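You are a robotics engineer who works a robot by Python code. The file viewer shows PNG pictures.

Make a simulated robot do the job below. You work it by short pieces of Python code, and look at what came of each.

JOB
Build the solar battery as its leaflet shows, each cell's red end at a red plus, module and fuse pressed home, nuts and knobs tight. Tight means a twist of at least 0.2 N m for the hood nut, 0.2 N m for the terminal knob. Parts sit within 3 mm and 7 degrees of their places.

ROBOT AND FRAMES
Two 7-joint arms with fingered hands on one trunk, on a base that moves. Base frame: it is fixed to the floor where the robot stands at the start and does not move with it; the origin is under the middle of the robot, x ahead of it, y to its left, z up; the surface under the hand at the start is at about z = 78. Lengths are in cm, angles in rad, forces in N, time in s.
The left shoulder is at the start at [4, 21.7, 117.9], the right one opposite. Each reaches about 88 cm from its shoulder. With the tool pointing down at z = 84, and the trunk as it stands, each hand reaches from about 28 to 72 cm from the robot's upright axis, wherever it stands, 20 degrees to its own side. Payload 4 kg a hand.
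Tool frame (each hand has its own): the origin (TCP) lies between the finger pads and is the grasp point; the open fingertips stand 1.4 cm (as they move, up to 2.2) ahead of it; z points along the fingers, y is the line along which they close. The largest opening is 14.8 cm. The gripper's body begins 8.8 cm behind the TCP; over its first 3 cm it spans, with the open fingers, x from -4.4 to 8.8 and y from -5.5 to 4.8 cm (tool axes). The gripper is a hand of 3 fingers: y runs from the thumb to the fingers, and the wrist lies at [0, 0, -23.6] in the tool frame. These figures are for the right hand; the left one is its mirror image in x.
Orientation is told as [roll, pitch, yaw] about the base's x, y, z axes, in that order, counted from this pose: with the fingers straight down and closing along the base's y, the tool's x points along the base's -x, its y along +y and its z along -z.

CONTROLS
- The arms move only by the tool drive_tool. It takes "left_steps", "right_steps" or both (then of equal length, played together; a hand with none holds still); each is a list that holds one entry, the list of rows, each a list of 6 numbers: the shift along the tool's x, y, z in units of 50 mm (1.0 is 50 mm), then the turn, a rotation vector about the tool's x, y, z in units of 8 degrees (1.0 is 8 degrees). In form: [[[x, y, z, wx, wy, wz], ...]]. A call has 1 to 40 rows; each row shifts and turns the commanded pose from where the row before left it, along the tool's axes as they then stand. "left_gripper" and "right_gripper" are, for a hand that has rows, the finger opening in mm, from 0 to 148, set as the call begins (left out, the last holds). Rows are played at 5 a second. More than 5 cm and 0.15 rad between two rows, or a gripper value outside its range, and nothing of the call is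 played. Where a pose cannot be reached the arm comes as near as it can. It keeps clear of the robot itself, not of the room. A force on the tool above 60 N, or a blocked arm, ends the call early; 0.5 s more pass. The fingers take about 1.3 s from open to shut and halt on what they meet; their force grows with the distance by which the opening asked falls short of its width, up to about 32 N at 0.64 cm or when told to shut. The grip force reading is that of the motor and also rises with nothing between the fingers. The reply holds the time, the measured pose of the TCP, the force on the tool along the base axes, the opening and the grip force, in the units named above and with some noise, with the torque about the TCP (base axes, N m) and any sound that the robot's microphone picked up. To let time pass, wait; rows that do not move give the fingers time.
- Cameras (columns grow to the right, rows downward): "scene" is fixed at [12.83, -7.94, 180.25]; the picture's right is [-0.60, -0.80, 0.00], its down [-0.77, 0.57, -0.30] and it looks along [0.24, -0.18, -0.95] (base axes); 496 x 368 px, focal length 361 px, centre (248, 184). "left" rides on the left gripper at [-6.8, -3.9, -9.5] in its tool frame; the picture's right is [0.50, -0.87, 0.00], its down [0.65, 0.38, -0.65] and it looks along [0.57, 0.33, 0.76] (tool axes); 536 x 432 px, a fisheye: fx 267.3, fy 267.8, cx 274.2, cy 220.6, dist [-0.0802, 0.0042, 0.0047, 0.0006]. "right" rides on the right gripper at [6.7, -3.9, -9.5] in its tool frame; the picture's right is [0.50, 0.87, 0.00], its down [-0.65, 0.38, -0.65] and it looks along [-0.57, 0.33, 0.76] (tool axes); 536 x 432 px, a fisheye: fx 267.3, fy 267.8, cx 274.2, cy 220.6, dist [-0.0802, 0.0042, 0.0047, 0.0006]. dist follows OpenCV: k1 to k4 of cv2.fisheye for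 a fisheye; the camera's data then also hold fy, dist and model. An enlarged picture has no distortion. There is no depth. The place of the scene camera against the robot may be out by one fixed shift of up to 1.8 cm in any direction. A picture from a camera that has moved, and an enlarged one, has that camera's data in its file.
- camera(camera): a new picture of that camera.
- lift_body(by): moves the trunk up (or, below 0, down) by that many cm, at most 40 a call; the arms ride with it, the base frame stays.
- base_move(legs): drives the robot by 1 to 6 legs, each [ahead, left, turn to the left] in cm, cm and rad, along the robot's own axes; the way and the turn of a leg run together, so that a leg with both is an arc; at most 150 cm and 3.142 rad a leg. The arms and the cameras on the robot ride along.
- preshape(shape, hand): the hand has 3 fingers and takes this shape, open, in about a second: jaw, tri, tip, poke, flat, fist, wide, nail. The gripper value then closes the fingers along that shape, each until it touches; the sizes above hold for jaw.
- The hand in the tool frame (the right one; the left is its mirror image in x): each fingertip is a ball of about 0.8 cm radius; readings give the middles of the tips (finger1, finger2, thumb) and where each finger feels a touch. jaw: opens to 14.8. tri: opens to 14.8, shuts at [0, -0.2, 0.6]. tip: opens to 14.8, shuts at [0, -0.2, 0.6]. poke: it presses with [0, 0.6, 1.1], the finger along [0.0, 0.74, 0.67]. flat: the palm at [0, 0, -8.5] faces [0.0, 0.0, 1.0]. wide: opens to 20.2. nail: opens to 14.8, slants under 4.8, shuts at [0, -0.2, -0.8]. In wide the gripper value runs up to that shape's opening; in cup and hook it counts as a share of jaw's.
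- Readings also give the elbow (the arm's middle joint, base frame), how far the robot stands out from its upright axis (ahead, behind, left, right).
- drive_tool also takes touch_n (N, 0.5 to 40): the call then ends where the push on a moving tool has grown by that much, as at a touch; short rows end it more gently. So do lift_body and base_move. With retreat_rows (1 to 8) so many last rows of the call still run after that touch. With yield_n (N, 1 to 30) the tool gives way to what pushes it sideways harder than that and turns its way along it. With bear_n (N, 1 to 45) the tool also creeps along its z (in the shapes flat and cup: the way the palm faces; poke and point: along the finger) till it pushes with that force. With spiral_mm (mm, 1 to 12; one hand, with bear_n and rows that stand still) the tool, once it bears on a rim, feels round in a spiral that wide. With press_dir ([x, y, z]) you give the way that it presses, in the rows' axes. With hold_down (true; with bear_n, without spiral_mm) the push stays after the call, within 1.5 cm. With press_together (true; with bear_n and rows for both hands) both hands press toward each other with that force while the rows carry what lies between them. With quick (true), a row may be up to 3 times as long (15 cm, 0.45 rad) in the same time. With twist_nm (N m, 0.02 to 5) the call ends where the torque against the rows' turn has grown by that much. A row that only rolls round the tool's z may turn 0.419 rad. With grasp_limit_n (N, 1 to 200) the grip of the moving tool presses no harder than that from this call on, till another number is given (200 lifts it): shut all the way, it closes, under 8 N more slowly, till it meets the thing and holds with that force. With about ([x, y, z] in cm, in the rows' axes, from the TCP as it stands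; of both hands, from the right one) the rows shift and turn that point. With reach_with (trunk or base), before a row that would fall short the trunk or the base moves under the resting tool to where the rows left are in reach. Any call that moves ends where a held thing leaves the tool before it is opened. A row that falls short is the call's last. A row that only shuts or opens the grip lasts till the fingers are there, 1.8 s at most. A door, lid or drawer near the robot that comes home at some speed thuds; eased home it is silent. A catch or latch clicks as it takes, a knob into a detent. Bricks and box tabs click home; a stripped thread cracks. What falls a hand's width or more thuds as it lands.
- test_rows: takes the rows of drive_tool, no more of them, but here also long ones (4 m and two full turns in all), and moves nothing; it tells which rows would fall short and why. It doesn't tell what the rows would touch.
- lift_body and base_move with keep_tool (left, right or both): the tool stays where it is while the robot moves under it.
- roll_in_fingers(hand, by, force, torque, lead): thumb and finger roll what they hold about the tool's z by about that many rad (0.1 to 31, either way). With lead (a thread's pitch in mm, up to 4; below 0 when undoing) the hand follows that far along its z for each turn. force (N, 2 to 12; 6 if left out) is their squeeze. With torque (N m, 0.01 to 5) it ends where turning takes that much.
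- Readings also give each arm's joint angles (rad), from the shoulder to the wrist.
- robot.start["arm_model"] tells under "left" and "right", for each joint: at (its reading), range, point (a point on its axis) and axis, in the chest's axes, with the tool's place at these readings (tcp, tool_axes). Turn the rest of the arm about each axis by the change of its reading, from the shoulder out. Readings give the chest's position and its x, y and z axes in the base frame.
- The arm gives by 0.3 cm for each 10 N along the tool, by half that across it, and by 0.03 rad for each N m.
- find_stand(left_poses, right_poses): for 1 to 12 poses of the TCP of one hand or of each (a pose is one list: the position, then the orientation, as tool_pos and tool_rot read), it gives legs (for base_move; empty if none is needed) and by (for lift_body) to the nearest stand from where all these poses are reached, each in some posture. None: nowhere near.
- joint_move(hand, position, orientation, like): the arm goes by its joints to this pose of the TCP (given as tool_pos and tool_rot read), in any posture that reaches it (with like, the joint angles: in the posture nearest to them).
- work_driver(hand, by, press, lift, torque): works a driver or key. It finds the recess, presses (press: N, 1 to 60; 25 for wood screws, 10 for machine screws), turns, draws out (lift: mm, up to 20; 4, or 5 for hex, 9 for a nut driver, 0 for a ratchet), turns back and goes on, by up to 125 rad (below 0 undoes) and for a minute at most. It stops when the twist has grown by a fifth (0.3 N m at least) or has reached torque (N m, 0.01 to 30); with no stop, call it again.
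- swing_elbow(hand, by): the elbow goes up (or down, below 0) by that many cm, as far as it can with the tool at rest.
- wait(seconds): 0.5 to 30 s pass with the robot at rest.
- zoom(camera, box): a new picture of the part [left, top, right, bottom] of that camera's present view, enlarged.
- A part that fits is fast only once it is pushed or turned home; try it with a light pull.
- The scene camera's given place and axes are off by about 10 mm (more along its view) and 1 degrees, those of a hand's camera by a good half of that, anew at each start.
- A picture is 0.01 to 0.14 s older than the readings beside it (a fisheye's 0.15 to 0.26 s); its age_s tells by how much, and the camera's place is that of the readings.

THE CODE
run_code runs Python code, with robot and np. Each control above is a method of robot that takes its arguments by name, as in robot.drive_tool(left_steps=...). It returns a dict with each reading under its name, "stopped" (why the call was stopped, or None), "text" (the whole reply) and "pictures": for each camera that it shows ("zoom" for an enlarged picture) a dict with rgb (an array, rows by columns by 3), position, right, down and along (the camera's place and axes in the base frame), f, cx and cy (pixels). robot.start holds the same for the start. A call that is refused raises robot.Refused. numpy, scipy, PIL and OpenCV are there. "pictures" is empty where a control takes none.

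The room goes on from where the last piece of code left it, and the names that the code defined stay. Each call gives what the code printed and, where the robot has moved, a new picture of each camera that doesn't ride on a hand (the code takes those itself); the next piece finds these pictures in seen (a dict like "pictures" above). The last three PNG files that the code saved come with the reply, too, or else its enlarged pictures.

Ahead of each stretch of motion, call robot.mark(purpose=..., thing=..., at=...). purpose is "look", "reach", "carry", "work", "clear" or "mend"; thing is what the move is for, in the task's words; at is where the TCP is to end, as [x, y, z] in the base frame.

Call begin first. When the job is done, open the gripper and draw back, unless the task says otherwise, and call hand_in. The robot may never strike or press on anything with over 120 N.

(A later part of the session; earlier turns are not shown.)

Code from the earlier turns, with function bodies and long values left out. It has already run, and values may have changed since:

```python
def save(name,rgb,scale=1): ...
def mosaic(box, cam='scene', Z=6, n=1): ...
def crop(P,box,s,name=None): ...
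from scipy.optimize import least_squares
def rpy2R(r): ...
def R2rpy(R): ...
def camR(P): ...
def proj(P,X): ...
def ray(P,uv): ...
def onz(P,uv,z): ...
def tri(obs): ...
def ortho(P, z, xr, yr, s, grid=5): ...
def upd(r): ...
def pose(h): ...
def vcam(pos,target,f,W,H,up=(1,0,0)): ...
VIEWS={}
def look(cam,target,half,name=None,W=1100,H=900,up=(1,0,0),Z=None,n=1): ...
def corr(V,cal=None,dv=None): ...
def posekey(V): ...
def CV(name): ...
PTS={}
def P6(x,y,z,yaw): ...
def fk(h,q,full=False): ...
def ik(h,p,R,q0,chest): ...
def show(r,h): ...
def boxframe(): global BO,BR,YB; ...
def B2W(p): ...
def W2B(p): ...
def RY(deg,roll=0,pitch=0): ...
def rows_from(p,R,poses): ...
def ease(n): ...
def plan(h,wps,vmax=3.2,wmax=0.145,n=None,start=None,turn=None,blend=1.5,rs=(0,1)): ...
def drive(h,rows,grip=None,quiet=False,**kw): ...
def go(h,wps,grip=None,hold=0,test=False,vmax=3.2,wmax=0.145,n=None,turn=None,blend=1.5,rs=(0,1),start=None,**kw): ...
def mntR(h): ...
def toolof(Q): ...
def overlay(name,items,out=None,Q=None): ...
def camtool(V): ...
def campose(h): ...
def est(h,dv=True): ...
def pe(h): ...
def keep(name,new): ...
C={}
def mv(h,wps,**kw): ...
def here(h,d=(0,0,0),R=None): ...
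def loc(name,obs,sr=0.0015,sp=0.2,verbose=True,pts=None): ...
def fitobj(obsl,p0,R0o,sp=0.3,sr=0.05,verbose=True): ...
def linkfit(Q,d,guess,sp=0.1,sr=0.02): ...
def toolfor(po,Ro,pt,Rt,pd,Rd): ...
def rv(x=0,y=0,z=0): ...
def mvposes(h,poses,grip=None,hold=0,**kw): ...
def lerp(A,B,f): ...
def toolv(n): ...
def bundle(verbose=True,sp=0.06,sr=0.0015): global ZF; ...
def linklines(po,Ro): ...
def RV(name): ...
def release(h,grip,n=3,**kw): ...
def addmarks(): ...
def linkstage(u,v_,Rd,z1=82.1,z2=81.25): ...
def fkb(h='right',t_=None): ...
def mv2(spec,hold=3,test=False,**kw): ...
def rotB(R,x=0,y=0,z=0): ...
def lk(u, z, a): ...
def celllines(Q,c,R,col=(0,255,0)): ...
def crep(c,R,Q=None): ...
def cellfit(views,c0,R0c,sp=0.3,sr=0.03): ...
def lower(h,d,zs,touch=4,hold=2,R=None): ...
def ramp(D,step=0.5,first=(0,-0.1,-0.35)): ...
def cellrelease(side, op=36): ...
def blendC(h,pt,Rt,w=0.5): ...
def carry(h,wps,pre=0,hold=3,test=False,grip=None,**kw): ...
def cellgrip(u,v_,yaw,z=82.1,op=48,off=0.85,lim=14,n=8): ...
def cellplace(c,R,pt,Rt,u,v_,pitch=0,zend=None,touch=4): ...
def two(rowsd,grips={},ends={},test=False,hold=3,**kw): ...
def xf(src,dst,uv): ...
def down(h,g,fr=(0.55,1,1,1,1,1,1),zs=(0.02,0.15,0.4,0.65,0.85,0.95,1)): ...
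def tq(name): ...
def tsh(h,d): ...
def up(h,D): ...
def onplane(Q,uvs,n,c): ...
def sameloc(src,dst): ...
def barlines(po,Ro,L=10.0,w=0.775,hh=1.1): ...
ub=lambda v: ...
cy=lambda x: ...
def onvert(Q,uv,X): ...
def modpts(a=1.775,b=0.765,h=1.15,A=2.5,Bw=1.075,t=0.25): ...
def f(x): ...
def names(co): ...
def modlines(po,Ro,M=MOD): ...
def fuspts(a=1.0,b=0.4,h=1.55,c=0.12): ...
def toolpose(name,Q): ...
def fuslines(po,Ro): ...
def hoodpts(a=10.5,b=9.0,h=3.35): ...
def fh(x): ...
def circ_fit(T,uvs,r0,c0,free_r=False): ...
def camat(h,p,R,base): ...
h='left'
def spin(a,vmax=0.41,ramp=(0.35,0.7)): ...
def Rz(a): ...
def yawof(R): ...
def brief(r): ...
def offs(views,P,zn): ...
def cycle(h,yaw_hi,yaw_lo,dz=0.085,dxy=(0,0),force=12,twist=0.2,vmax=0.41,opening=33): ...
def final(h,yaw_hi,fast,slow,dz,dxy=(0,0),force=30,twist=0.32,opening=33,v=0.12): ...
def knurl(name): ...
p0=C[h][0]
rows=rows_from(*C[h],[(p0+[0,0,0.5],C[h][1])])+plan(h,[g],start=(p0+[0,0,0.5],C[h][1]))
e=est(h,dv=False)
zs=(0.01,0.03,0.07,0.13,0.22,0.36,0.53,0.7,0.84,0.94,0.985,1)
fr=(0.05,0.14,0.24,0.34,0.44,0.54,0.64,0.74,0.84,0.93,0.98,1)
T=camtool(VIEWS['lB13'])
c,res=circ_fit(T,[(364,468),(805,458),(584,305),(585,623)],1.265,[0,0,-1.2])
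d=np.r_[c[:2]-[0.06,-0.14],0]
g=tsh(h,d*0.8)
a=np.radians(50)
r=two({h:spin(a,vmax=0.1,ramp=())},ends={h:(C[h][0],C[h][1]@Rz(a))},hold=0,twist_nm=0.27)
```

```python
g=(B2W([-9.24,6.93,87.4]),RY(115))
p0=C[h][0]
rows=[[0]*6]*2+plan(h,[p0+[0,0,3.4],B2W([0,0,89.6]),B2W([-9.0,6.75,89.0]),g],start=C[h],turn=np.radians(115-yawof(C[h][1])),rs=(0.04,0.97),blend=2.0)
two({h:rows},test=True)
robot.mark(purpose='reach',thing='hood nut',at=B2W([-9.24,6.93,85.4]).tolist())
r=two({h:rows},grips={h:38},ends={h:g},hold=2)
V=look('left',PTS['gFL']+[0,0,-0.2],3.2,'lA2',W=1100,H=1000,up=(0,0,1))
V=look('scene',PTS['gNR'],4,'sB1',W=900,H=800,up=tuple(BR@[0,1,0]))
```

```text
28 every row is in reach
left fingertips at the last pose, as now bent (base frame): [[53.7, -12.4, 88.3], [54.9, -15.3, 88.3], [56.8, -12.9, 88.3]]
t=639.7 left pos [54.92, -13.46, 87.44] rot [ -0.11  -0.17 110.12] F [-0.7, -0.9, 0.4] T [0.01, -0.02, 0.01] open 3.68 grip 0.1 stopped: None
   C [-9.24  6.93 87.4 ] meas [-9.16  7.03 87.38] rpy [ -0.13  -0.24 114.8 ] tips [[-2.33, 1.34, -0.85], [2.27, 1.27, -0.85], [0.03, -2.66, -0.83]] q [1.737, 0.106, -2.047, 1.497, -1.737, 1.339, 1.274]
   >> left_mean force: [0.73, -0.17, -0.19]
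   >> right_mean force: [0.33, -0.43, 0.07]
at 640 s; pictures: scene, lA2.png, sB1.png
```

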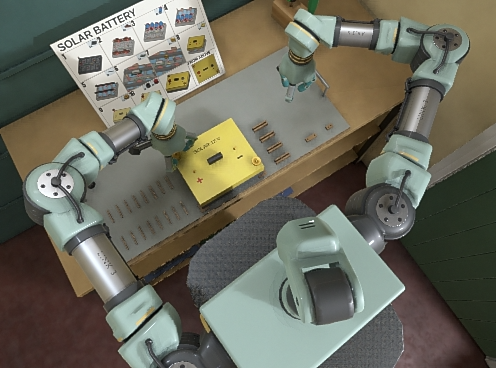

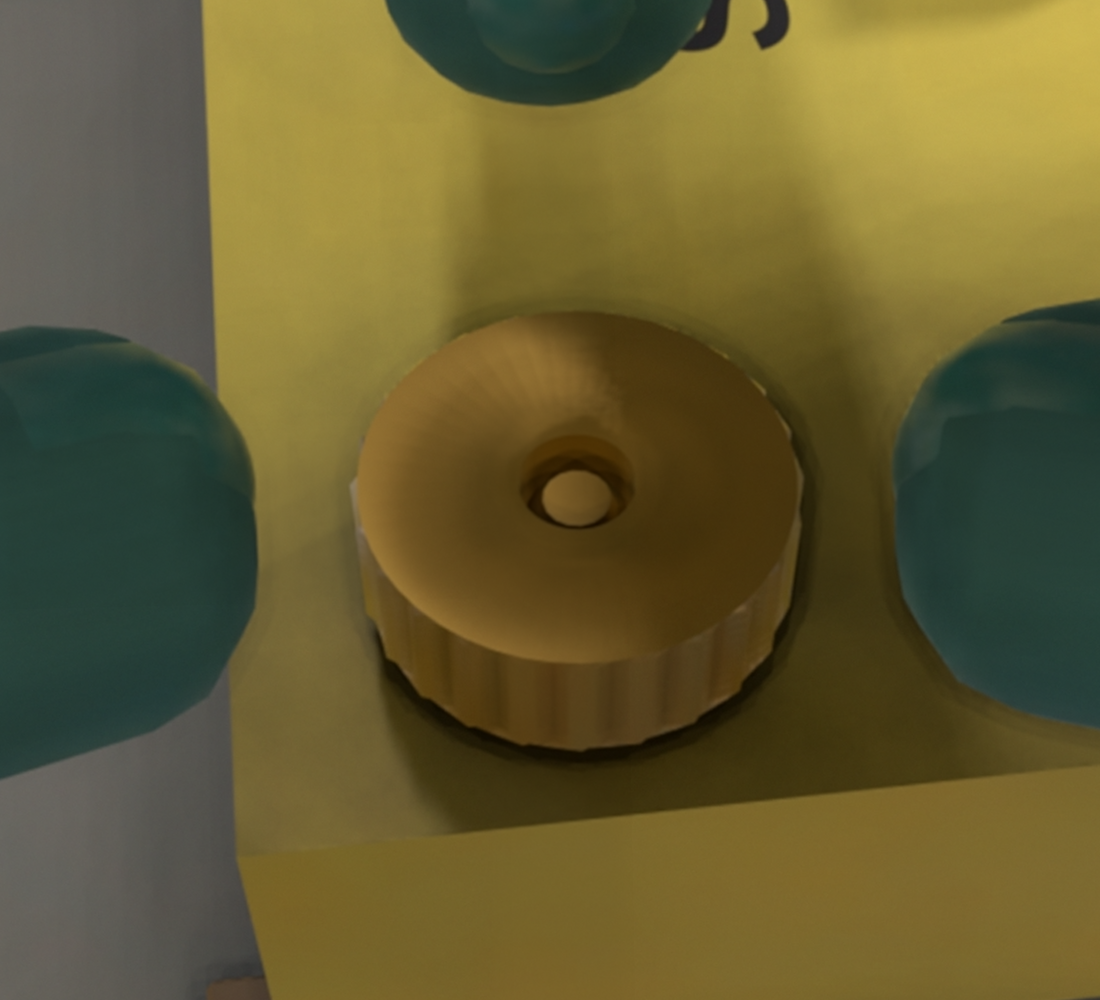

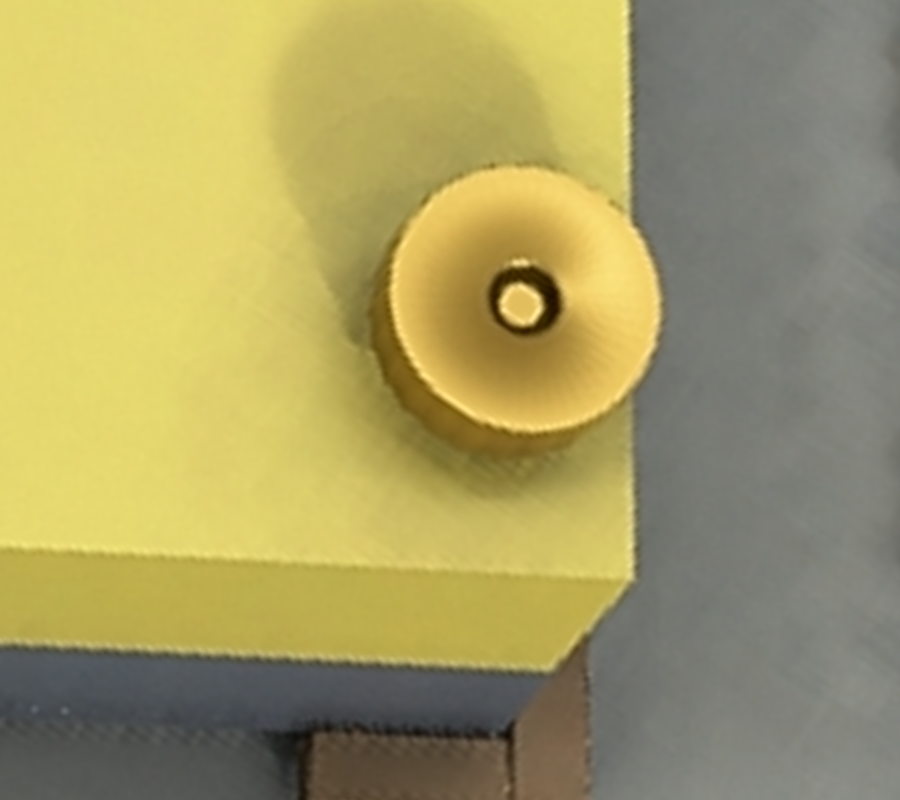

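```python
T=camtool(VIEWS['lA2']);c,res=circ_fit(T,[(357,492),(798,484),(575,311),(580,662)],1.265,[0,0,0.9]);print(c,res)
d=np.r_[c[:2]-[0.06,-0.14],c[2]+1.13];print(d)
g=tsh(h,d*[0.8,0.8,1])
r=mvposes(h,[lerp(C[h],g,f) for f in (0.2,0.5,0.75,0.92,1)],touch_n=3,hold=1)
robot.mark(purpose='work',thing='hood nut',at=g[0].tolist())
r=mvposes(h,[C[h]]*3,grip=0,grasp_limit_n=18)
CUR='gFL';knurl('k5')
a=np.radians(50)
r=two({h:spin(a,vmax=0.1,ramp=())},ends={h:(C[h][0],C[h][1]@Rz(a))},hold=0,twist_nm=0.27)
print('turned',115-yawof(C[h][1]));brief(r)
knurl('k6')
```

```text
[-0.048 -0.074  0.963] [-0.001 -0.001  0.001  0.001]
[-0.108  0.066  2.093]
t=641.7 left pos [54.79, -13.45, 85.31] rot [ -0.11  -0.17 110.01] F [1.1, 0.3, 1.0] T [-0.01, 0.01, -0.01] open 3.77 grip 0.1 stopped: stopped in row 6 (left hand): the force on the tool changed by as much as was asked; the commanded pose now lies on the row's line, as far along as the tool got
   >> left_touch: [[-1.86, 1.32, 0.06], [1.73, 1.4, -0.01], -]
   C [-9.22  6.85 85.27] meas [-9.22  6.85 85.27] rpy [ -0.15  -0.2  114.78] tips [[-2.33, 1.34, -0.85], [2.27, 1.27, -0.85], [0.03, -2.66, -0.83]]
t=643.1 left pos [54.84, -13.53, 85.34] rot [ -0.11  -0.17 110.01] F [-1.6, -0.4, -1.0] T [0.07, -0.02, 0.03] open 2.26 grip 18.1 stopped: None
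   >> left_mean force: [-0.45, -0.03, 0.48]
   >> left_touch: [[-1.09, 0.59, -0.86], [1.12, 0.54, -0.96], [0.04, -1.41, -0.88]]
   >> right_mean force: [-0.18, -0.04, -0.08]
   C [-9.22  6.85 85.27] meas [-9.24  6.84 85.27] rpy [ -0.14  -0.22 114.74] tips [[-1.55, 0.88, -0.83], [1.54, 0.97, -1.05], [-0.01, -1.88, -0.91]]
t=646.5 left pos [54.68, -13.51, 85.33] rot [ 0.   -0.34 65.37] F [-2.1, 3.0, 0.4] T [-0.03, -0.06, 0.16] open 2.21 grip 17.8 stopped: stopped in row 9 (left hand): the torque grew by the amount asked; the commanded pose is now the measured one
   C [-9.14  6.75 85.28] meas [-9.14  6.75 85.28] rpy [-0.01 -0.34 70.16] tips [[-1.45, 0.94, -0.87], [1.19, 0.97, -1.08], [-0.01, -1.88, -0.91]] q [1.716, 0.089, -2.089, 1.491, -1.728, 1.281, 0.525]
   >> left_touch: [[-1.06, 0.71, -0.92], [0.69, 0.82, -1.08], [-0.02, -1.36, -0.88]]
turned 44.83792976647173
time_s: 646.5
left_tool_pos: [54.68, -13.51, 85.33]
left_tool_rot: [0.0, -0.006, 1.141]
left_force: [-2.1, 3.0, 0.4]
left_wrist_torque: [-0.03, -0.06, 0.16]
left_opening: 2.21
left_finger_force: 17.8
left_fingertips: [[-1.45, 0.94, -0.87], [1.19, 0.97, -1.08], [-0.01, -1.88, -0.91]]
left_touch: [[-1.06, 0.71, -0.92], [0.69, 0.82, -1.08], [-0.02, -1.36, -0.88]]
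left_joint angles: [1.716, 0.089, -2.089, 1.491, -1.728, 1.281, 0.525]
left joints allow a turn about the tool's z of: [3.491, -2.967]
stopped in row 9 (left hand): the torque grew by the amount asked; the commanded pose is now the measured one
at 646 s; pictures: scene, k5.png, k6.png
```

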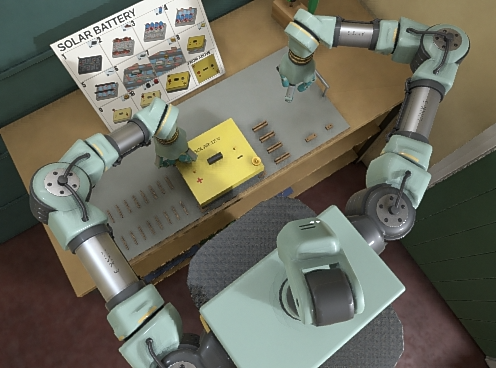

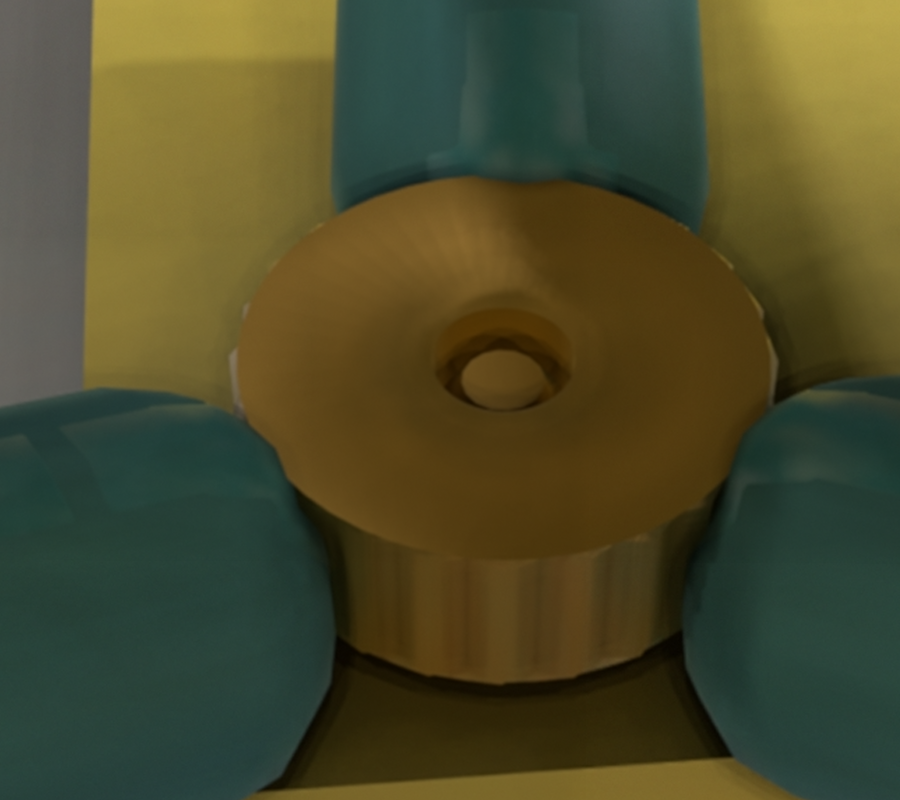

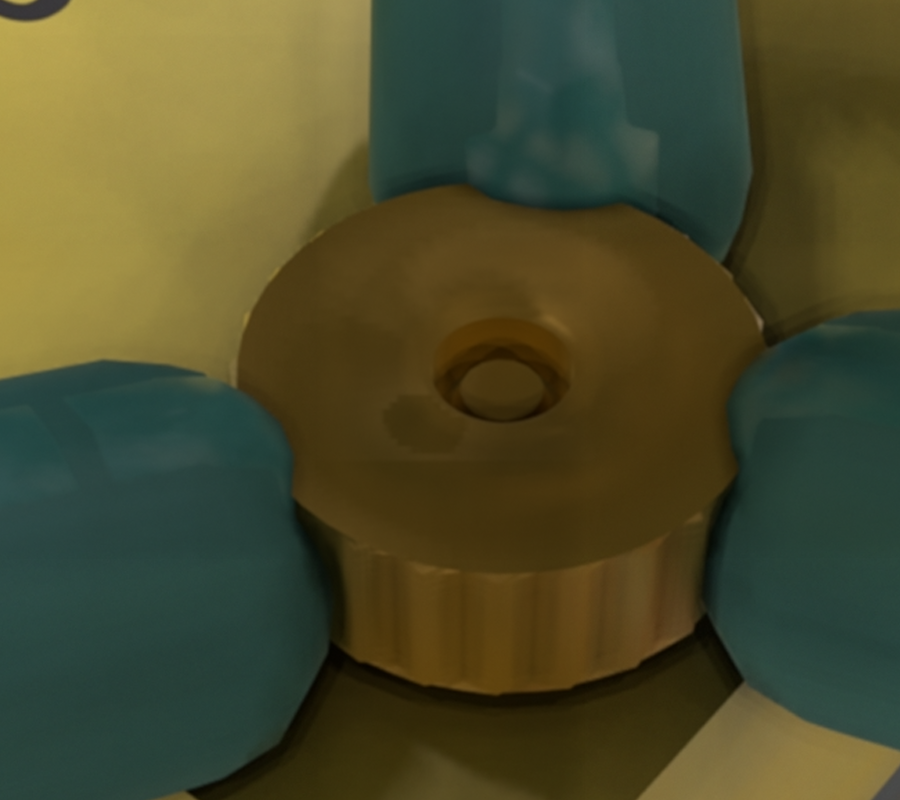

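```python
def cap(name,uv,az,w):
    T=camtool(VIEWS[name]);e=np.array([np.cos(np.radians(az)),np.sin(np.radians(az)),0]);n=np.array([-e[1],e[0],0])
    o=T['position'];n=n*np.sign(n@o);d=ray(T,uv)[0];t=(w-n@o)/(n@d);P=o+t*d;return np.round([P@e,P[2]],2)
for w in (0.7,0.85):
    print('w',w)
    print(' nail thumb',cap('ln4w',(400,350),270,w),cap('ln4w',(158,293),270,w),'finger',cap('ln4w',(779,331),150,w),cap('ln4w',(1018,247),150,w))
    print(' tip  thumb',cap('lB5w',(590,416),270,w),cap('lB5w',(390,313),270,w),'finger',cap('lB5w',(918,535),150,w),cap('lB5w',(1172,470),150,w))
# handle from the scene and the earlier left view
Qs=CV('sb10');Ql=VIEWS['ln4w']['loc']
Qs=loc('sb10',{'gFL':(234,143),'red':(307,392),'blk':(821,411),'gNR':(944,669)},sp=0.5,verbose=False) if False else Qs
d0=np.mean([PTS[k]-onz(Qs,[uv],PTS[k][2])[0] for k,uv in {'gFL':(234,143),'red':(307,392),'blk':(821,411),'gNR':(944,669)}.items()],0);print(d0)
for z in (87.1,87.3):
    print(z,[np.round(W2B(onz(Qs,[uv],z)[0]+d0),2).tolist() for uv in [(488,366),(490,409),(663,417),(662,372)]])
    print('  left',[np.round(W2B(onz(Ql,[uv],z)[0]),2).tolist() for uv in [(860,673),(845,752),(1133,838),(1135,752)]])
print('base',[np.round(W2B(onz(Qs,[uv],85.32)[0]+d0),2).tolist() for uv in [(479,437),(653,444)]])
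```

```text
w 0.7
 nail thumb [ 4.09 -1.2 ] [ 6.01 -3.99] finger [ 3.81 -0.95] [ 5.79 -3.89]
 tip  thumb [ 2.9  -1.11] [ 5.08 -3.7 ] finger [ 3.52 -0.41] [ 4.89 -3.61]
w 0.85
 nail thumb [ 4.1 -1.4] [ 5.97 -4.12] finger [ 3.81 -1.15] [ 5.74 -4.01]
 tip  thumb [ 2.93 -1.31] [ 5.06 -3.84] finger [ 3.52 -0.62] [ 4.86 -3.75]
[-0.034 -0.009  0.   ]
87.1 [[-2.58, 0.66, 87.1], [-2.53, -0.51, 87.1], [1.91, -0.56, 87.1], [1.91, 0.67, 87.1]]
  left [[-2.4, 0.63, 87.1], [-2.44, -0.68, 87.1], [2.13, -0.63, 87.1], [2.13, 0.68, 87.1]]
87.3 [[-2.6, 0.58, 87.3], [-2.55, -0.58, 87.3], [1.88, -0.63, 87.3], [1.87, 0.59, 87.3]]
  left [[-2.48, 0.61, 87.3], [-2.52, -0.69, 87.3], [1.96, -0.64, 87.3], [1.96, 0.65, 87.3]]
base [[-2.62, -0.62, 85.32], [1.91, -0.65, 85.32]]
at 646 s; pictures: none, as the robot has not moved
```

```python
PTS['kred']=B2W([-24.96,20.97,81.03]);PTS['kblk']=B2W([-34.92,15.24,81.03])
g=(B2W([-23.9,18.8,85.6]),RY(90))
p0=C[h][0]
rows=[[0]*6]*2+plan(h,[p0+[0,0,3.0],B2W([-14,11,88.3]),g],start=C[h],rs=(0.1,1),blend=2.0)
two({h:rows},test=True)
robot.mark(purpose='reach',thing='red terminal knob',at=B2W([-24.96,20.97,80.8]).tolist())
r=two({h:rows},grips={h:40},ends={h:g},hold=0)
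r=upd(robot.preshape(shape='tip',hand='left'))
V=look('left',PTS['kred']-[0,0,0.7],3.0,'lR1',W=1100,H=1000,up=(0,0,1))
im=VIEWS['lR1']['rgb'].astype(float);save('lR1.png',np.clip(im*1.4,0,255).astype(np.uint8))
```

```text
15 every row is in reach
left fingertips at the last pose, as now bent (base frame): [[67.1, 1.6, 86.5], [66.9, -1.0, 86.7], [69.8, -0.1, 86.5]]
t=650.5 left pos [67.95, 0.12, 85.5] rot [ 0.06  0.   84.97] F [0.0, -0.4, -0.1] T [0.0, 0.02, -0.01] open 3.93 grip 0.2 stopped: None
   C [-23.9  18.8  85.6] meas [-23.83  18.73  85.41] rpy [ 0.07  0.08 89.64] tips [[-2.4, 1.39, -0.84], [2.46, 1.44, -0.78], [0.04, -2.75, -0.81]] q [1.637, 0.201, -2.112, 0.942, -1.59, 1.408, 0.155]
at 651 s; pictures: scene, lR1.png
```

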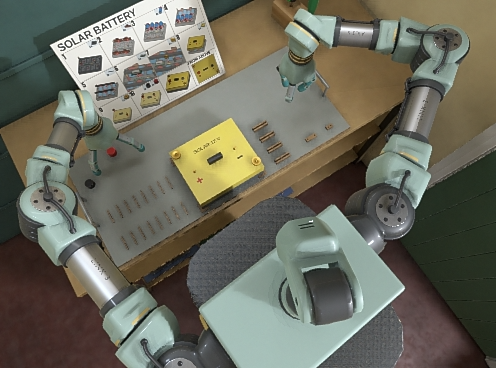

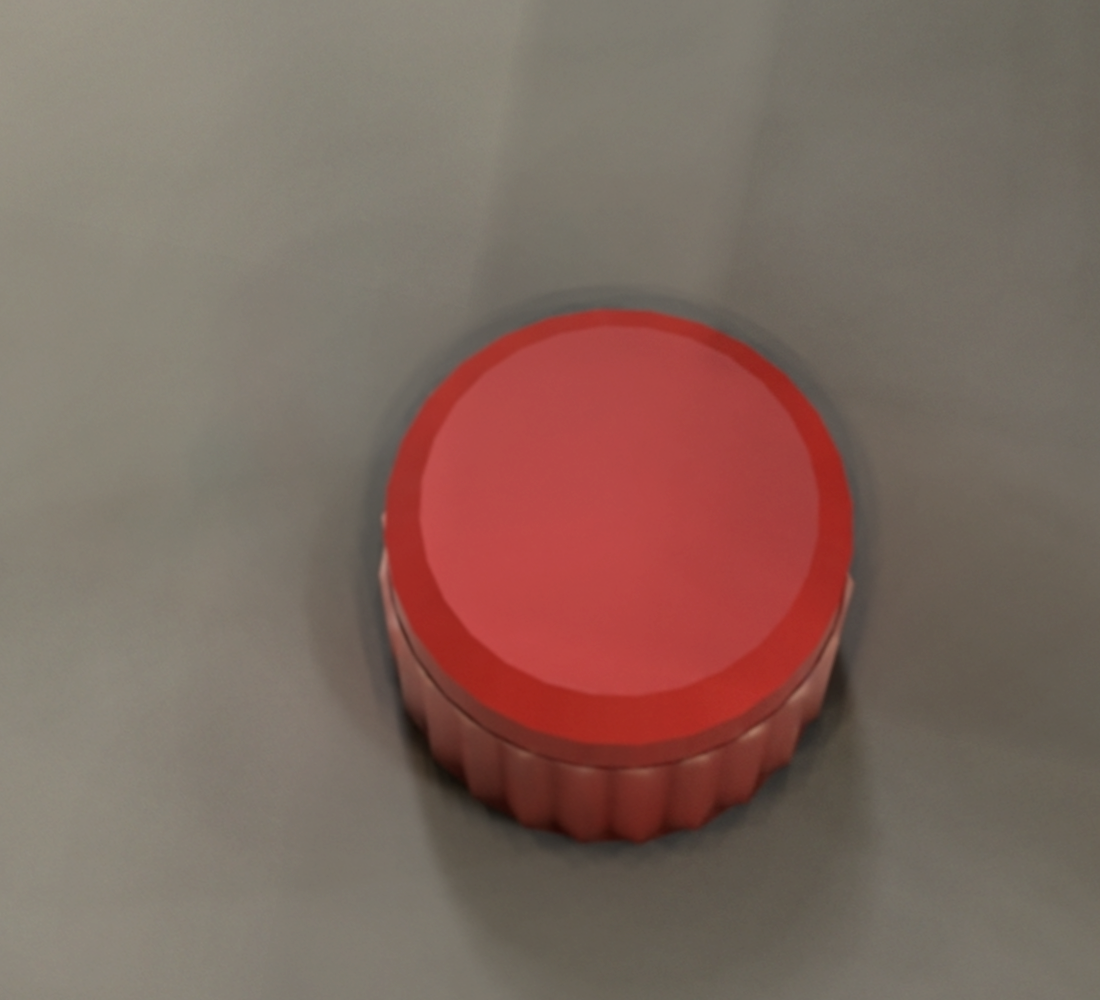

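```python
T=camtool(VIEWS['lR1']);c,res=circ_fit(T,[(386,527),(853,525),(618,309),(620,743)],1.265,[0,0,4.7]);print(c,res)
c2,res=circ_fit(T,[(419,510),(820,508),(620,324),(620,695)],1.07,[0,0,4.7]);print(c2,res)
e=est(h,dv=False);print('by readings',W2B(e[0]+e[1]@c),W2B(e[0]+e[1]@c2),W2B(e[0]))
for z in (4.4,4.5,4.6): print(z,onz(T,[(620,506)],z))
kp=e[0]+e[1]@(onz(T,[(620,506)],4.52)[0]-[0.06,-0.1,0]);print(W2B(kp))
g=(np.r_[kp[:2],80.85],RY(90))
rows=down(h,g,fr=(0.08,0.25,0.48,0.7,0.88,0.98,1,1,1,1,1),zs=(0.02,0.05,0.1,0.17,0.27,0.4,0.56,0.73,0.87,0.96,1))
r=two({h:rows},grips={h:40},ends={h:g},hold=2,touch_n=4)
V=look('left',PTS['kred']-[0,0,0.7],3.6,'lR2',W=1100,H=1000,up=(0,0,1))
```

```text
[-6.101 -3.204 -9.333] [-0. -0. -0. -0.]
[-6.189 -3.378 -9.333] [-0. -0. -0. -0.]
by readings [-29.908  21.976  94.721] [-29.995  22.151  94.721] [-23.808  18.718  85.407]
4.4 [[-1.46  -2.437  4.4  ]]
4.5 [[-1.422 -2.424  4.5  ]]
4.6 [[-1.383 -2.41   4.6  ]]
[-25.257  21.041  80.88 ]
t=655.6 left pos [70.18, 1.18, 80.8] rot [ 0.17  0.11 84.8 ] F [-0.4, 0.4, 0.0] T [0.02, -0.01, 0.01] open 4.06 grip 0.0 stopped: None
   C [-25.26  21.04  80.85] meas [-25.16  20.94  80.88] rpy [ 0.15  0.11 89.57] tips [[-2.42, 1.45, 0.42], [2.38, 1.38, 0.51], [-0.02, -2.75, 0.65]] q [1.497, 0.108, -2.105, 0.62, -1.56, 1.422, -0.047]
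   >> left_mean force: [-0.27, 0.15, -0.04]
   >> right_mean force: [0.22, -0.21, -0.17]
at 656 s; pictures: scene, lR2.png
```

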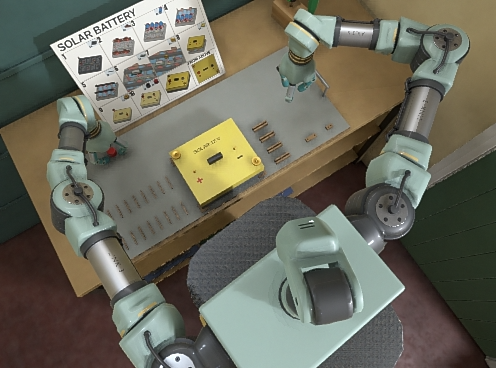

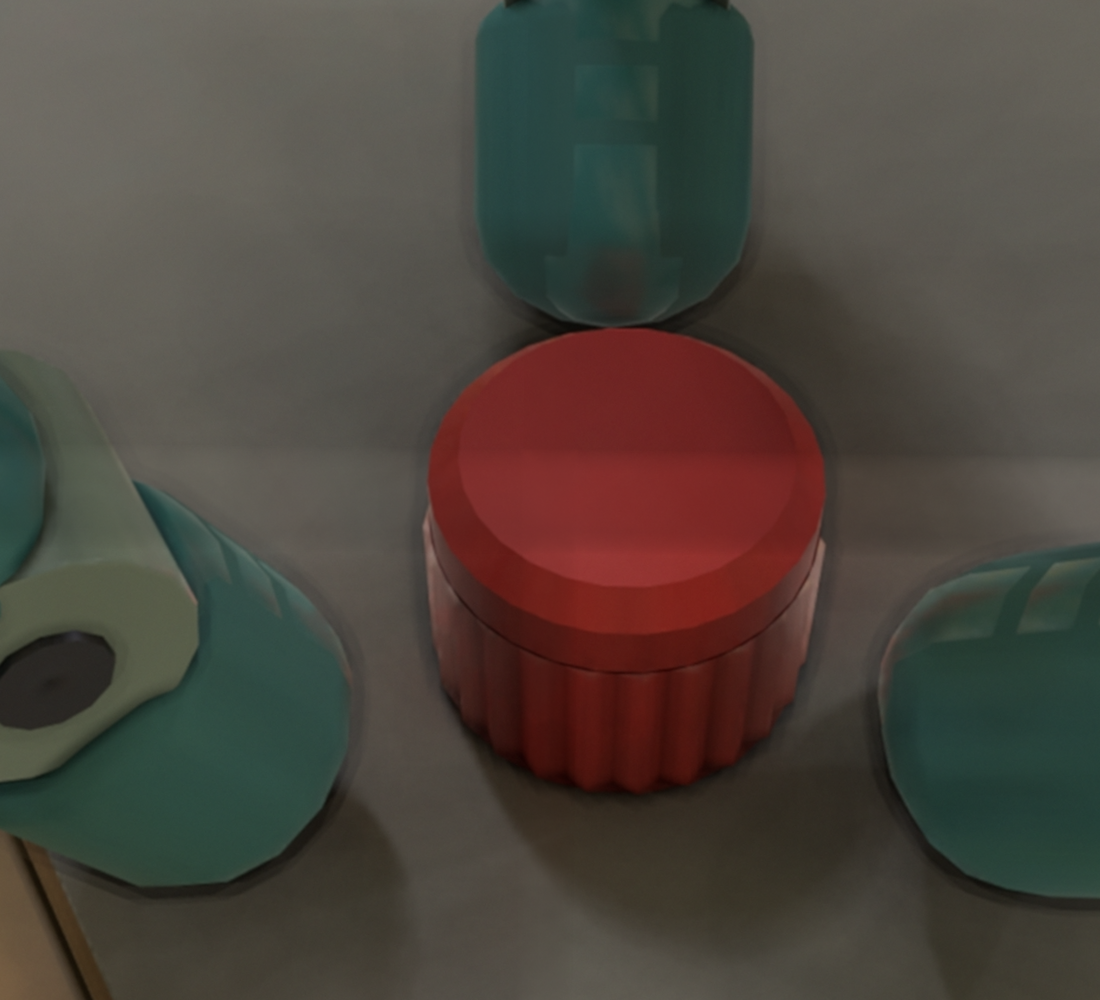

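```python
def circ_fit(T,uvs,r0,c0):
    uvs=np.array(uvs,float);D=ray(T,uvs);o=T['position']
    def f(x):
        P=o+D*((x[2]-o[2])/D[:,2])[:,None];return (np.linalg.norm(P[:,:2]-x[:2],axis=1)-r0)/0.02
    x0=np.array(c0,float);x0[:2]=(o+D*((x0[2]-o[2])/D[:,2])[:,None]).mean(0)[:2]
    s=least_squares(f,x0);return s.x,s.fun*0.02
T=camtool(VIEWS['lR1']);print(circ_fit(T,[(386,527),(853,525),(618,309),(620,743)],1.25,[0,0,4.7]))
T=camtool(VIEWS['lR2']);c,res=circ_fit(T,[(429,480),(825,480),(626,633)],1.25,[0,0,0]);print(c,res)
def heights(T,c,r0,uvs):
    o=T['position'];dist=np.linalg.norm(c[:2]-o[:2])
    return [round(float(o[2]+ray(T,uv)[0][2]/np.linalg.norm(ray(T,uv)[0][:2])*(dist-rr)),2) for uv,rr in zip(uvs,r0)]
print('top centre, knurl top, bottom',heights(T,c,[0,1.27,1.29],[(627,452),(626,673),(626,792)]))
r=mvposes(h,[C[h]]*3,grip=0,grasp_limit_n=10)
V=look('left',PTS['kred']-[0,0,0.7],3.6,'lR3',W=1100,H=1000,up=(0,0,1))
```

```text
(array([-1.337, -2.394,  4.91 ]), array([-0.001, -0.001,  0.001,  0.001]))
[-0.005 -0.081  0.222] [ 0.  0. -0.]
top centre, knurl top, bottom [0.04, 0.61, 1.99]
t=657.2 left pos [70.18, 1.21, 80.8] rot [ 0.23  0.17 84.97] F [0.0, 0.8, 0.9] T [-0.03, -0.02, 0.0] open 2.12 grip 10.4 stopped: None
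   >> left_mean force: [0.01, 0.14, 0.06]
   >> left_touch: [[-1.13, 0.68, 0.55], [1.23, 0.57, 0.62], [-0.1, -1.25, 0.56]]
   >> right_mean force: [0.05, 0.15, 0.21]
   C [-25.26  21.04  80.85] meas [-25.19  20.93  80.88] rpy [ 0.18  0.14 89.68] tips [[-1.57, 0.92, 0.63], [1.58, 0.85, 0.6], [0.03, -1.72, 0.67]]
at 657 s; pictures: scene, lR3.png
```

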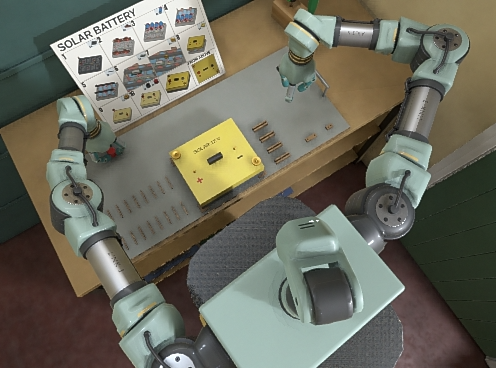

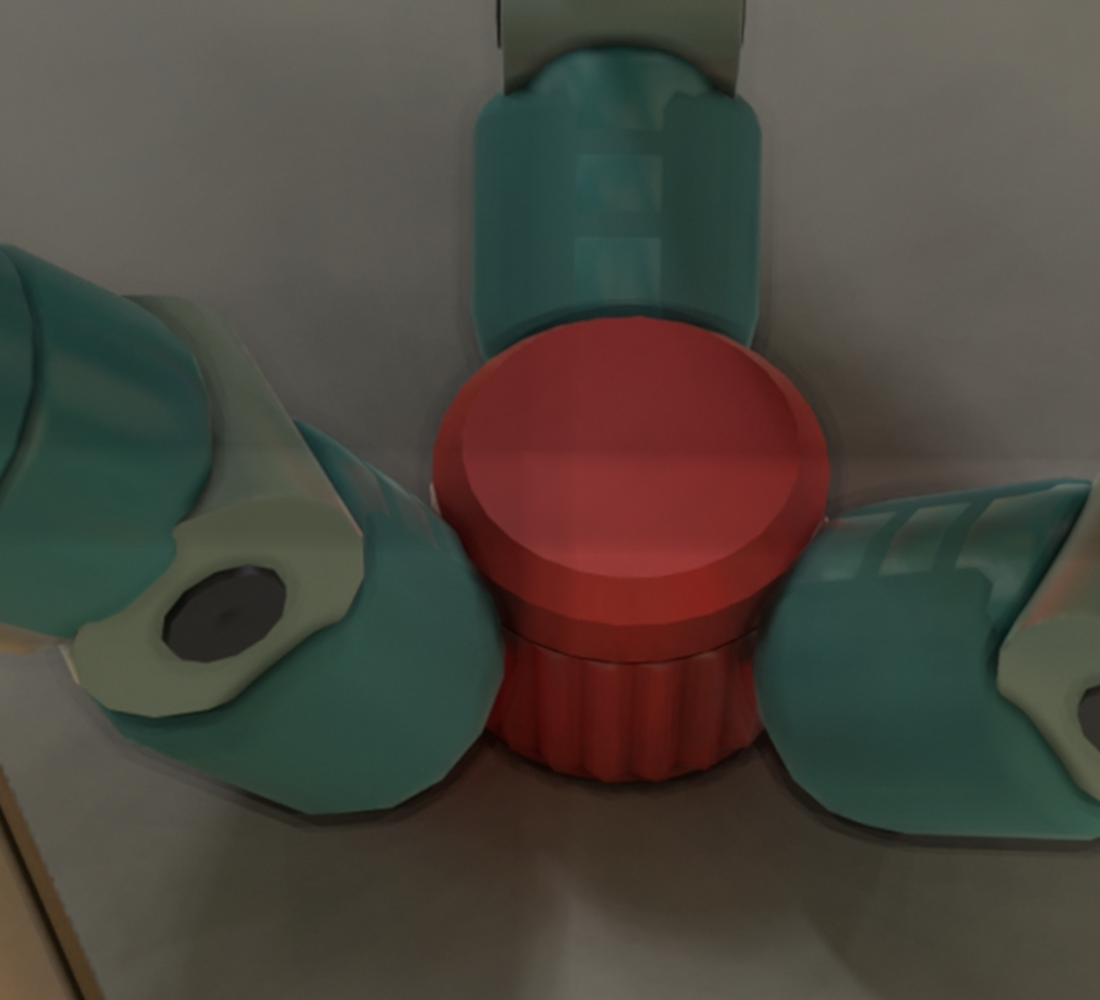

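```python
g=(PTS['red']+BR@[-0.1,0.1,0]+[0,0,3.75],RY(90))
p0=C[h][0]
rows=plan(h,[p0+[0,0,4.0],B2W([-18.5,13.5,90.5]),g],start=C[h],blend=2.5,vmax=2.8)
two({h:rows},test=True)
robot.mark(purpose='carry',thing='red terminal knob',at=(PTS['red']+[0,0,1.3]).tolist())
r=two({h:rows},ends={h:g})
V=look('left',PTS['red']+[0,0,1.0],3.8,'lR4',W=1100,H=1000,up=(0,0,1))
V=look('right',PTS['red']+[0,0,1.2],5,'rR4',W=1000,H=900,up=(0,0,1))
V=look('scene',PTS['red']+[0,0,1],7,'sR4',W=1000,H=900,up=tuple(BR@[0,1,0]))
```

```text
18 every row is in reach
left fingertips at the last pose, as now bent (base frame): [[47.1, -13.2, 89.6], [46.9, -16.4, 89.6], [49.6, -15.0, 89.6]]
t=661.6 left pos [48.11, -14.78, 90.35] rot [ 0.11  0.17 84.97] F [-0.2, 1.2, 0.1] T [-0.04, 0.04, 0.0] open 2.05 grip 9.8 stopped: None
   C [-7.26  0.12 90.17] meas [-7.36  0.17 90.27] rpy [ 0.1   0.11 89.71] tips [[-1.57, 0.92, 0.63], [1.58, 0.85, 0.6], [0.03, -1.72, 0.67]] q [1.826, 0.115, -2.023, 1.773, -1.754, 1.312, 1.094]
   >> left_mean force: [0.09, -0.04, -0.12]
   >> left_touch: [[-1.07, 0.68, 0.54], [1.19, 0.6, 0.55], [-0.06, -1.19, 0.63]]
   >> right_mean force: [0.14, 0.3, -0.14]
at 662 s; pictures: scene, lR4.png, rR4.png, sR4.png
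```

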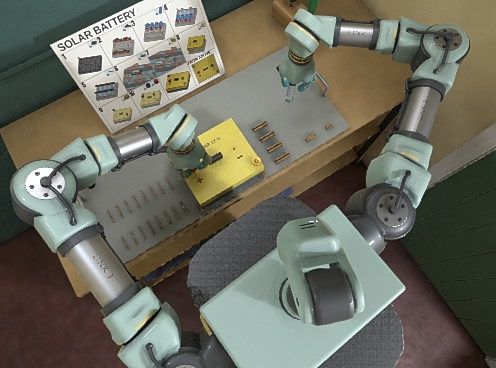

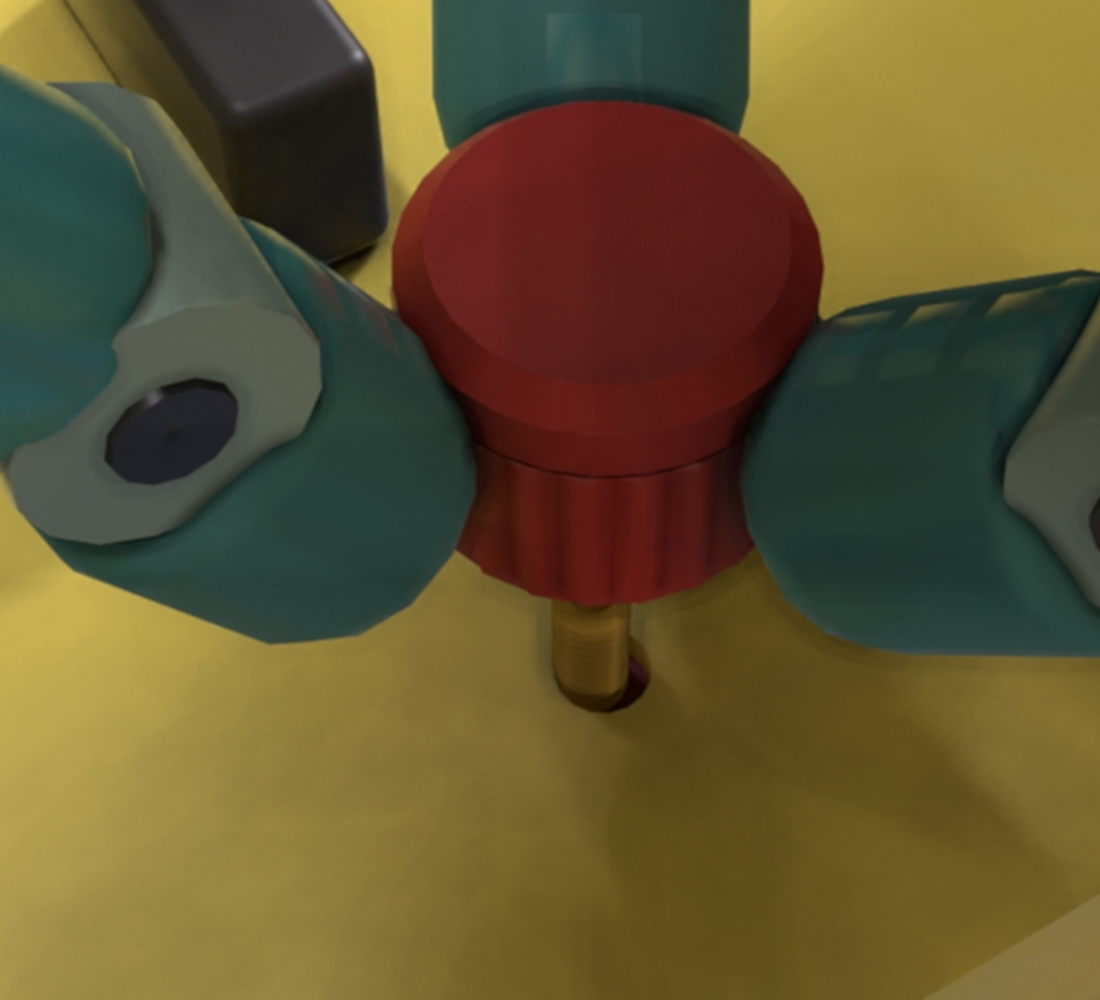

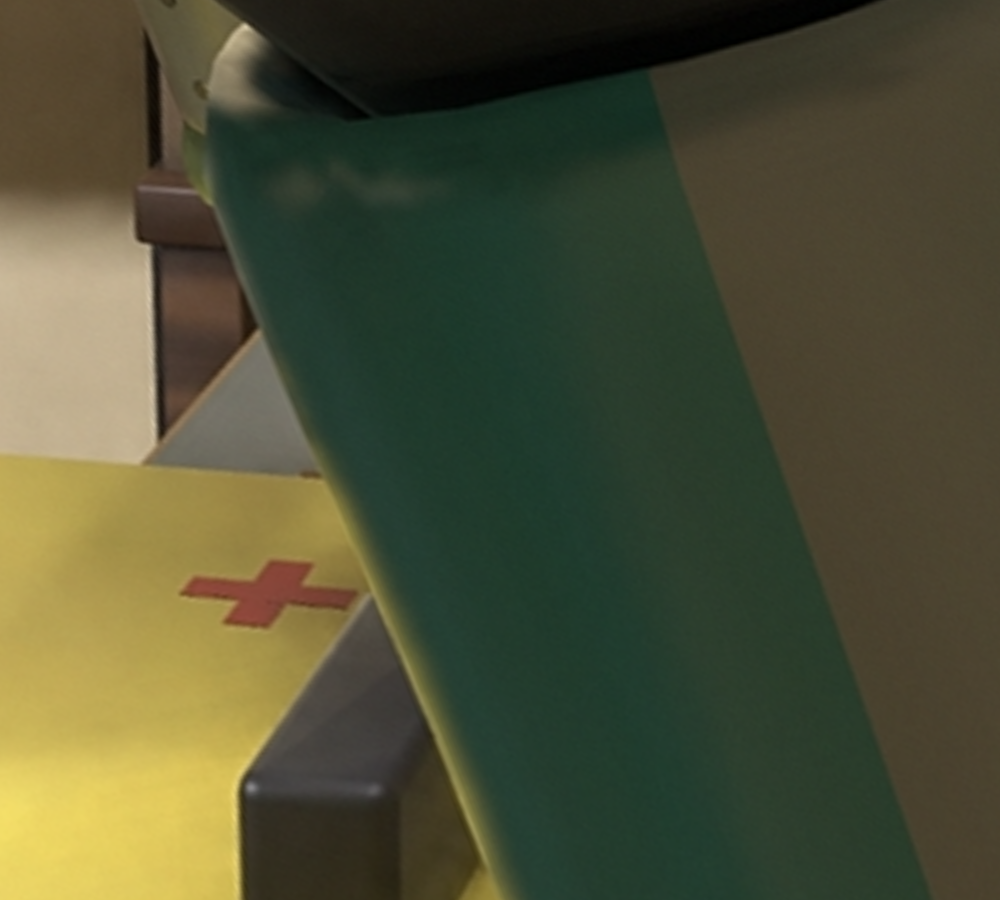

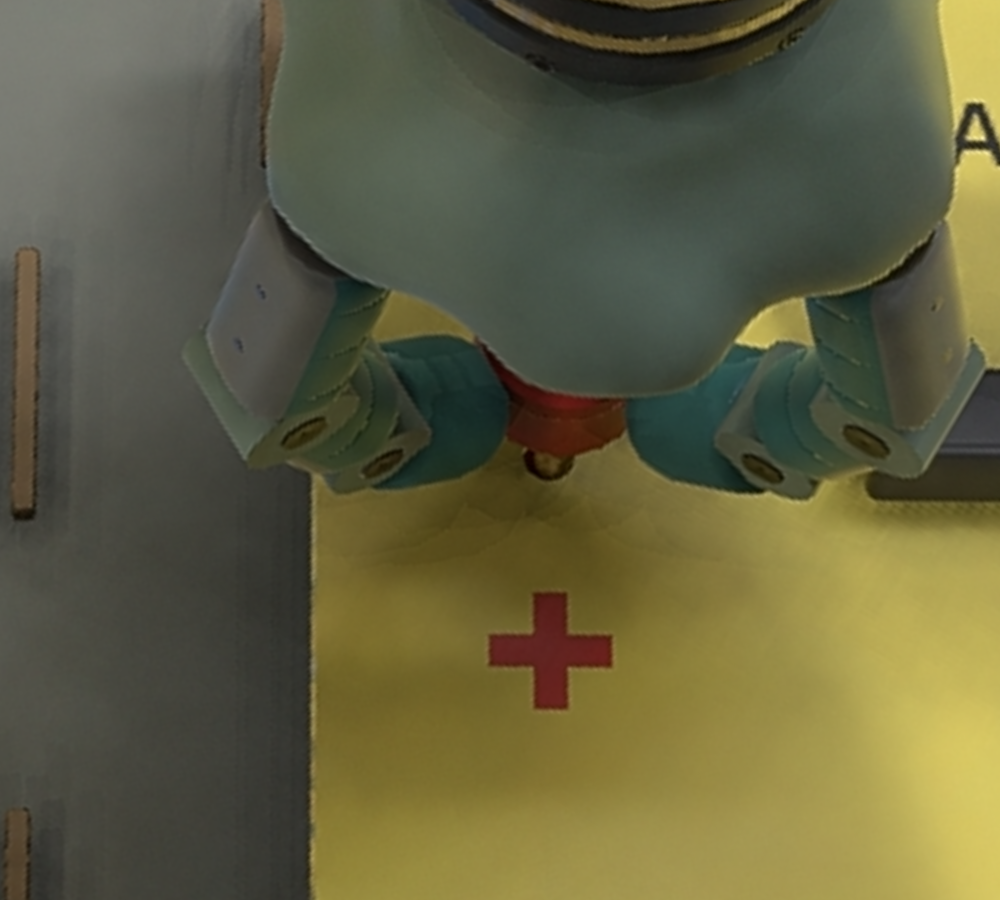

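```python
V=look('left',B2W([-6,0,85.5]),13,'lR4w',W=1200,H=1000,up=(0,0,1))
overlay('lR4w',[('pt',PTS[k],k) for k in ['gFL','red','blk','gNR']],out='lR4w')
T=camtool(VIEWS['lR4']);c,res=circ_fit(T,[(392,268),(822,266),(608,435)],1.25,[0,0,0.2]);print(c,res,onz(T,[(608,238)],c[2]-0.2))
print('knurl top, bottom',heights(T,c,[1.27,1.29],[(608,476),(608,603)]))
QL=CV('lR4');Qs=CV('sR4')
print(offs([(QL,[(591,612),(591,678)],(608,238))],PTS['red'],0))
pb=PTS['red']*[1,1,0]+[0,0,85.32]
d0=pb-onz(Qs,[(553,457)],85.32)[0];print('scene shift',d0)
m=onz(Qs,[(382,463),(762,468)],90.85).mean(0)+d0;print('DIP mid',W2B(m))
print('knob near bottom edge',W2B(onz(Qs,[(566,456)],88.3)[0]+d0))
print('post base by left cam',W2B(onz(QL,[(591,677)],85.32)[0]),'knob by left cam',W2B(toolpose('lR4',QL)[0]+toolpose('lR4',QL)[1]@c))
```

```text
[ 0.068 -0.052  0.21 ] [0. 0. 0.] [[ 0.062 -0.052  0.01 ]]
knurl top, bottom [0.58, 1.94]
  lateral [-0.045] dirs [[0.53, 0.85]]
[-0.024 -0.038  0.   ]
scene shift [-0.006 -0.008  0.   ]
DIP mid [-7.207 -2.158 90.85 ]
knob near bottom edge [-7.141 -1.072 88.3  ]
post base by left cam [-7.406  0.286 85.32 ] knob by left cam [-7.284  0.169 90.031]
at 662 s; pictures: lR4w.png
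```

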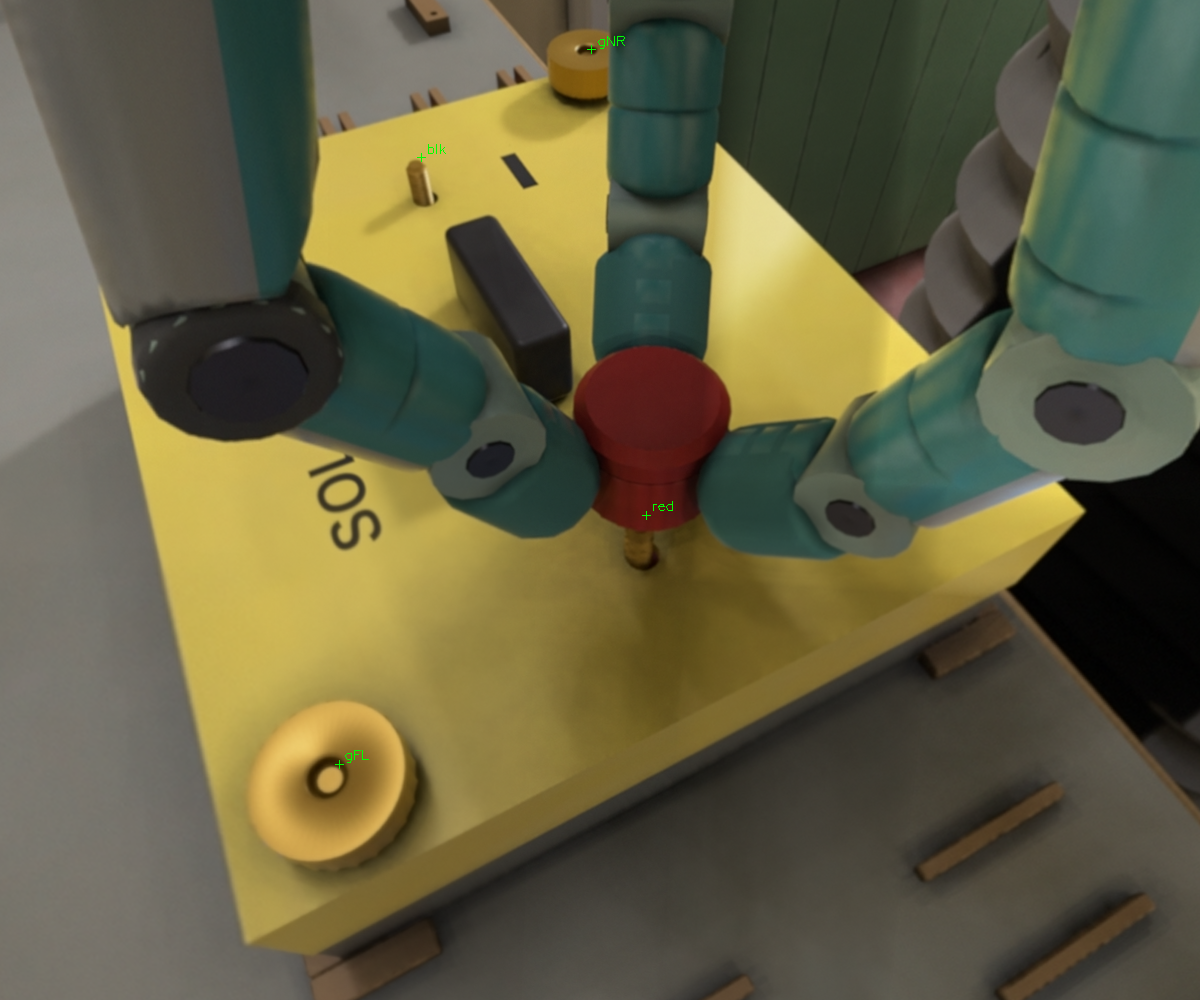

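```python
Q=loc('lR4w',{'gFL':(330,779),'blk':(416,163),'gNR':(587,52),'b':xf('lR4','lR4w',(591,677))},pts={'b':pb})
pt,Rt=Q['toolpose'];print('knob',W2B(pt+Rt@c),'bottom',W2B(pt+Rt@(c+[0,0,1.75])),'post',W2B(PTS['red']))
Qs=CV('sR4');print('scene lateral',offs([(Qs,[(553,457)],(566,456))],PTS['red'],0))
```

```text
loc lR4w d [-0.23  -0.159  0.021] [ 0.048 -0.015 -0.02 ] res {'gFL': [-0.6, 1.1], 'blk': [-0.2, 0.1], 'gNR': [0.9, 1.6], 'b': [0.2, -3.9]} 
  tool box [-7.19 -0.1  90.26] rpy [ 0.07 -0.   89.68]
knob [-7.116 -0.048 90.046] bottom [-7.116 -0.051 88.296] post [-7.155  0.019 86.424]
  lateral [-0.185] dirs [[-0.99, 0.15]]
scene lateral [ 0.183 -0.028  0.   ]
at 662 s; pictures: none, as the robot has not moved
```

```python
A=C[h];off=BR@np.array([-0.06,0.06,0])
poses=[(A[0]+off*f+[0,0,-dz],A[1]) for f,dz in [(0.8,0.4),(1,0.85),(1,1.3),(1,1.6),(1,1.8),(1,2.0),(1,2.17),(1,2.32),(1,2.45),(1,2.57),(1,2.69),(1,2.8),(1,2.91),(1,3.02)]]
r=mvposes(h,poses,touch_n=3.5,hold=1)
V=look('left',PTS['red']+[0,0,0.3],3.8,'lR5',W=1100,H=1000,up=(0,0,1))
```

```text
t=664.1 left pos [47.88, -14.9, 88.01] rot [ 0.23  0.17 84.97] F [-0.7, -1.0, 0.2] T [0.0, 0.02, -0.02] open 2.05 grip 9.6 stopped: stopped in row 10 (left hand): the force on the tool changed by as much as was asked; the commanded pose now lies on the row's line, as far along as the tool got
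   >> left_touch: [[-1.09, 0.7, 0.57], [1.22, 0.65, 0.62], [-0.07, -1.11, 0.57]]
   C [-7.31  0.1  87.93] meas [-7.31  0.1  87.93] rpy [ 0.19  0.11 89.64] tips [[-1.57, 0.92, 0.63], [1.58, 0.85, 0.6], [0.03, -1.72, 0.67]]
at 664 s; pictures: scene, lR5.png
```

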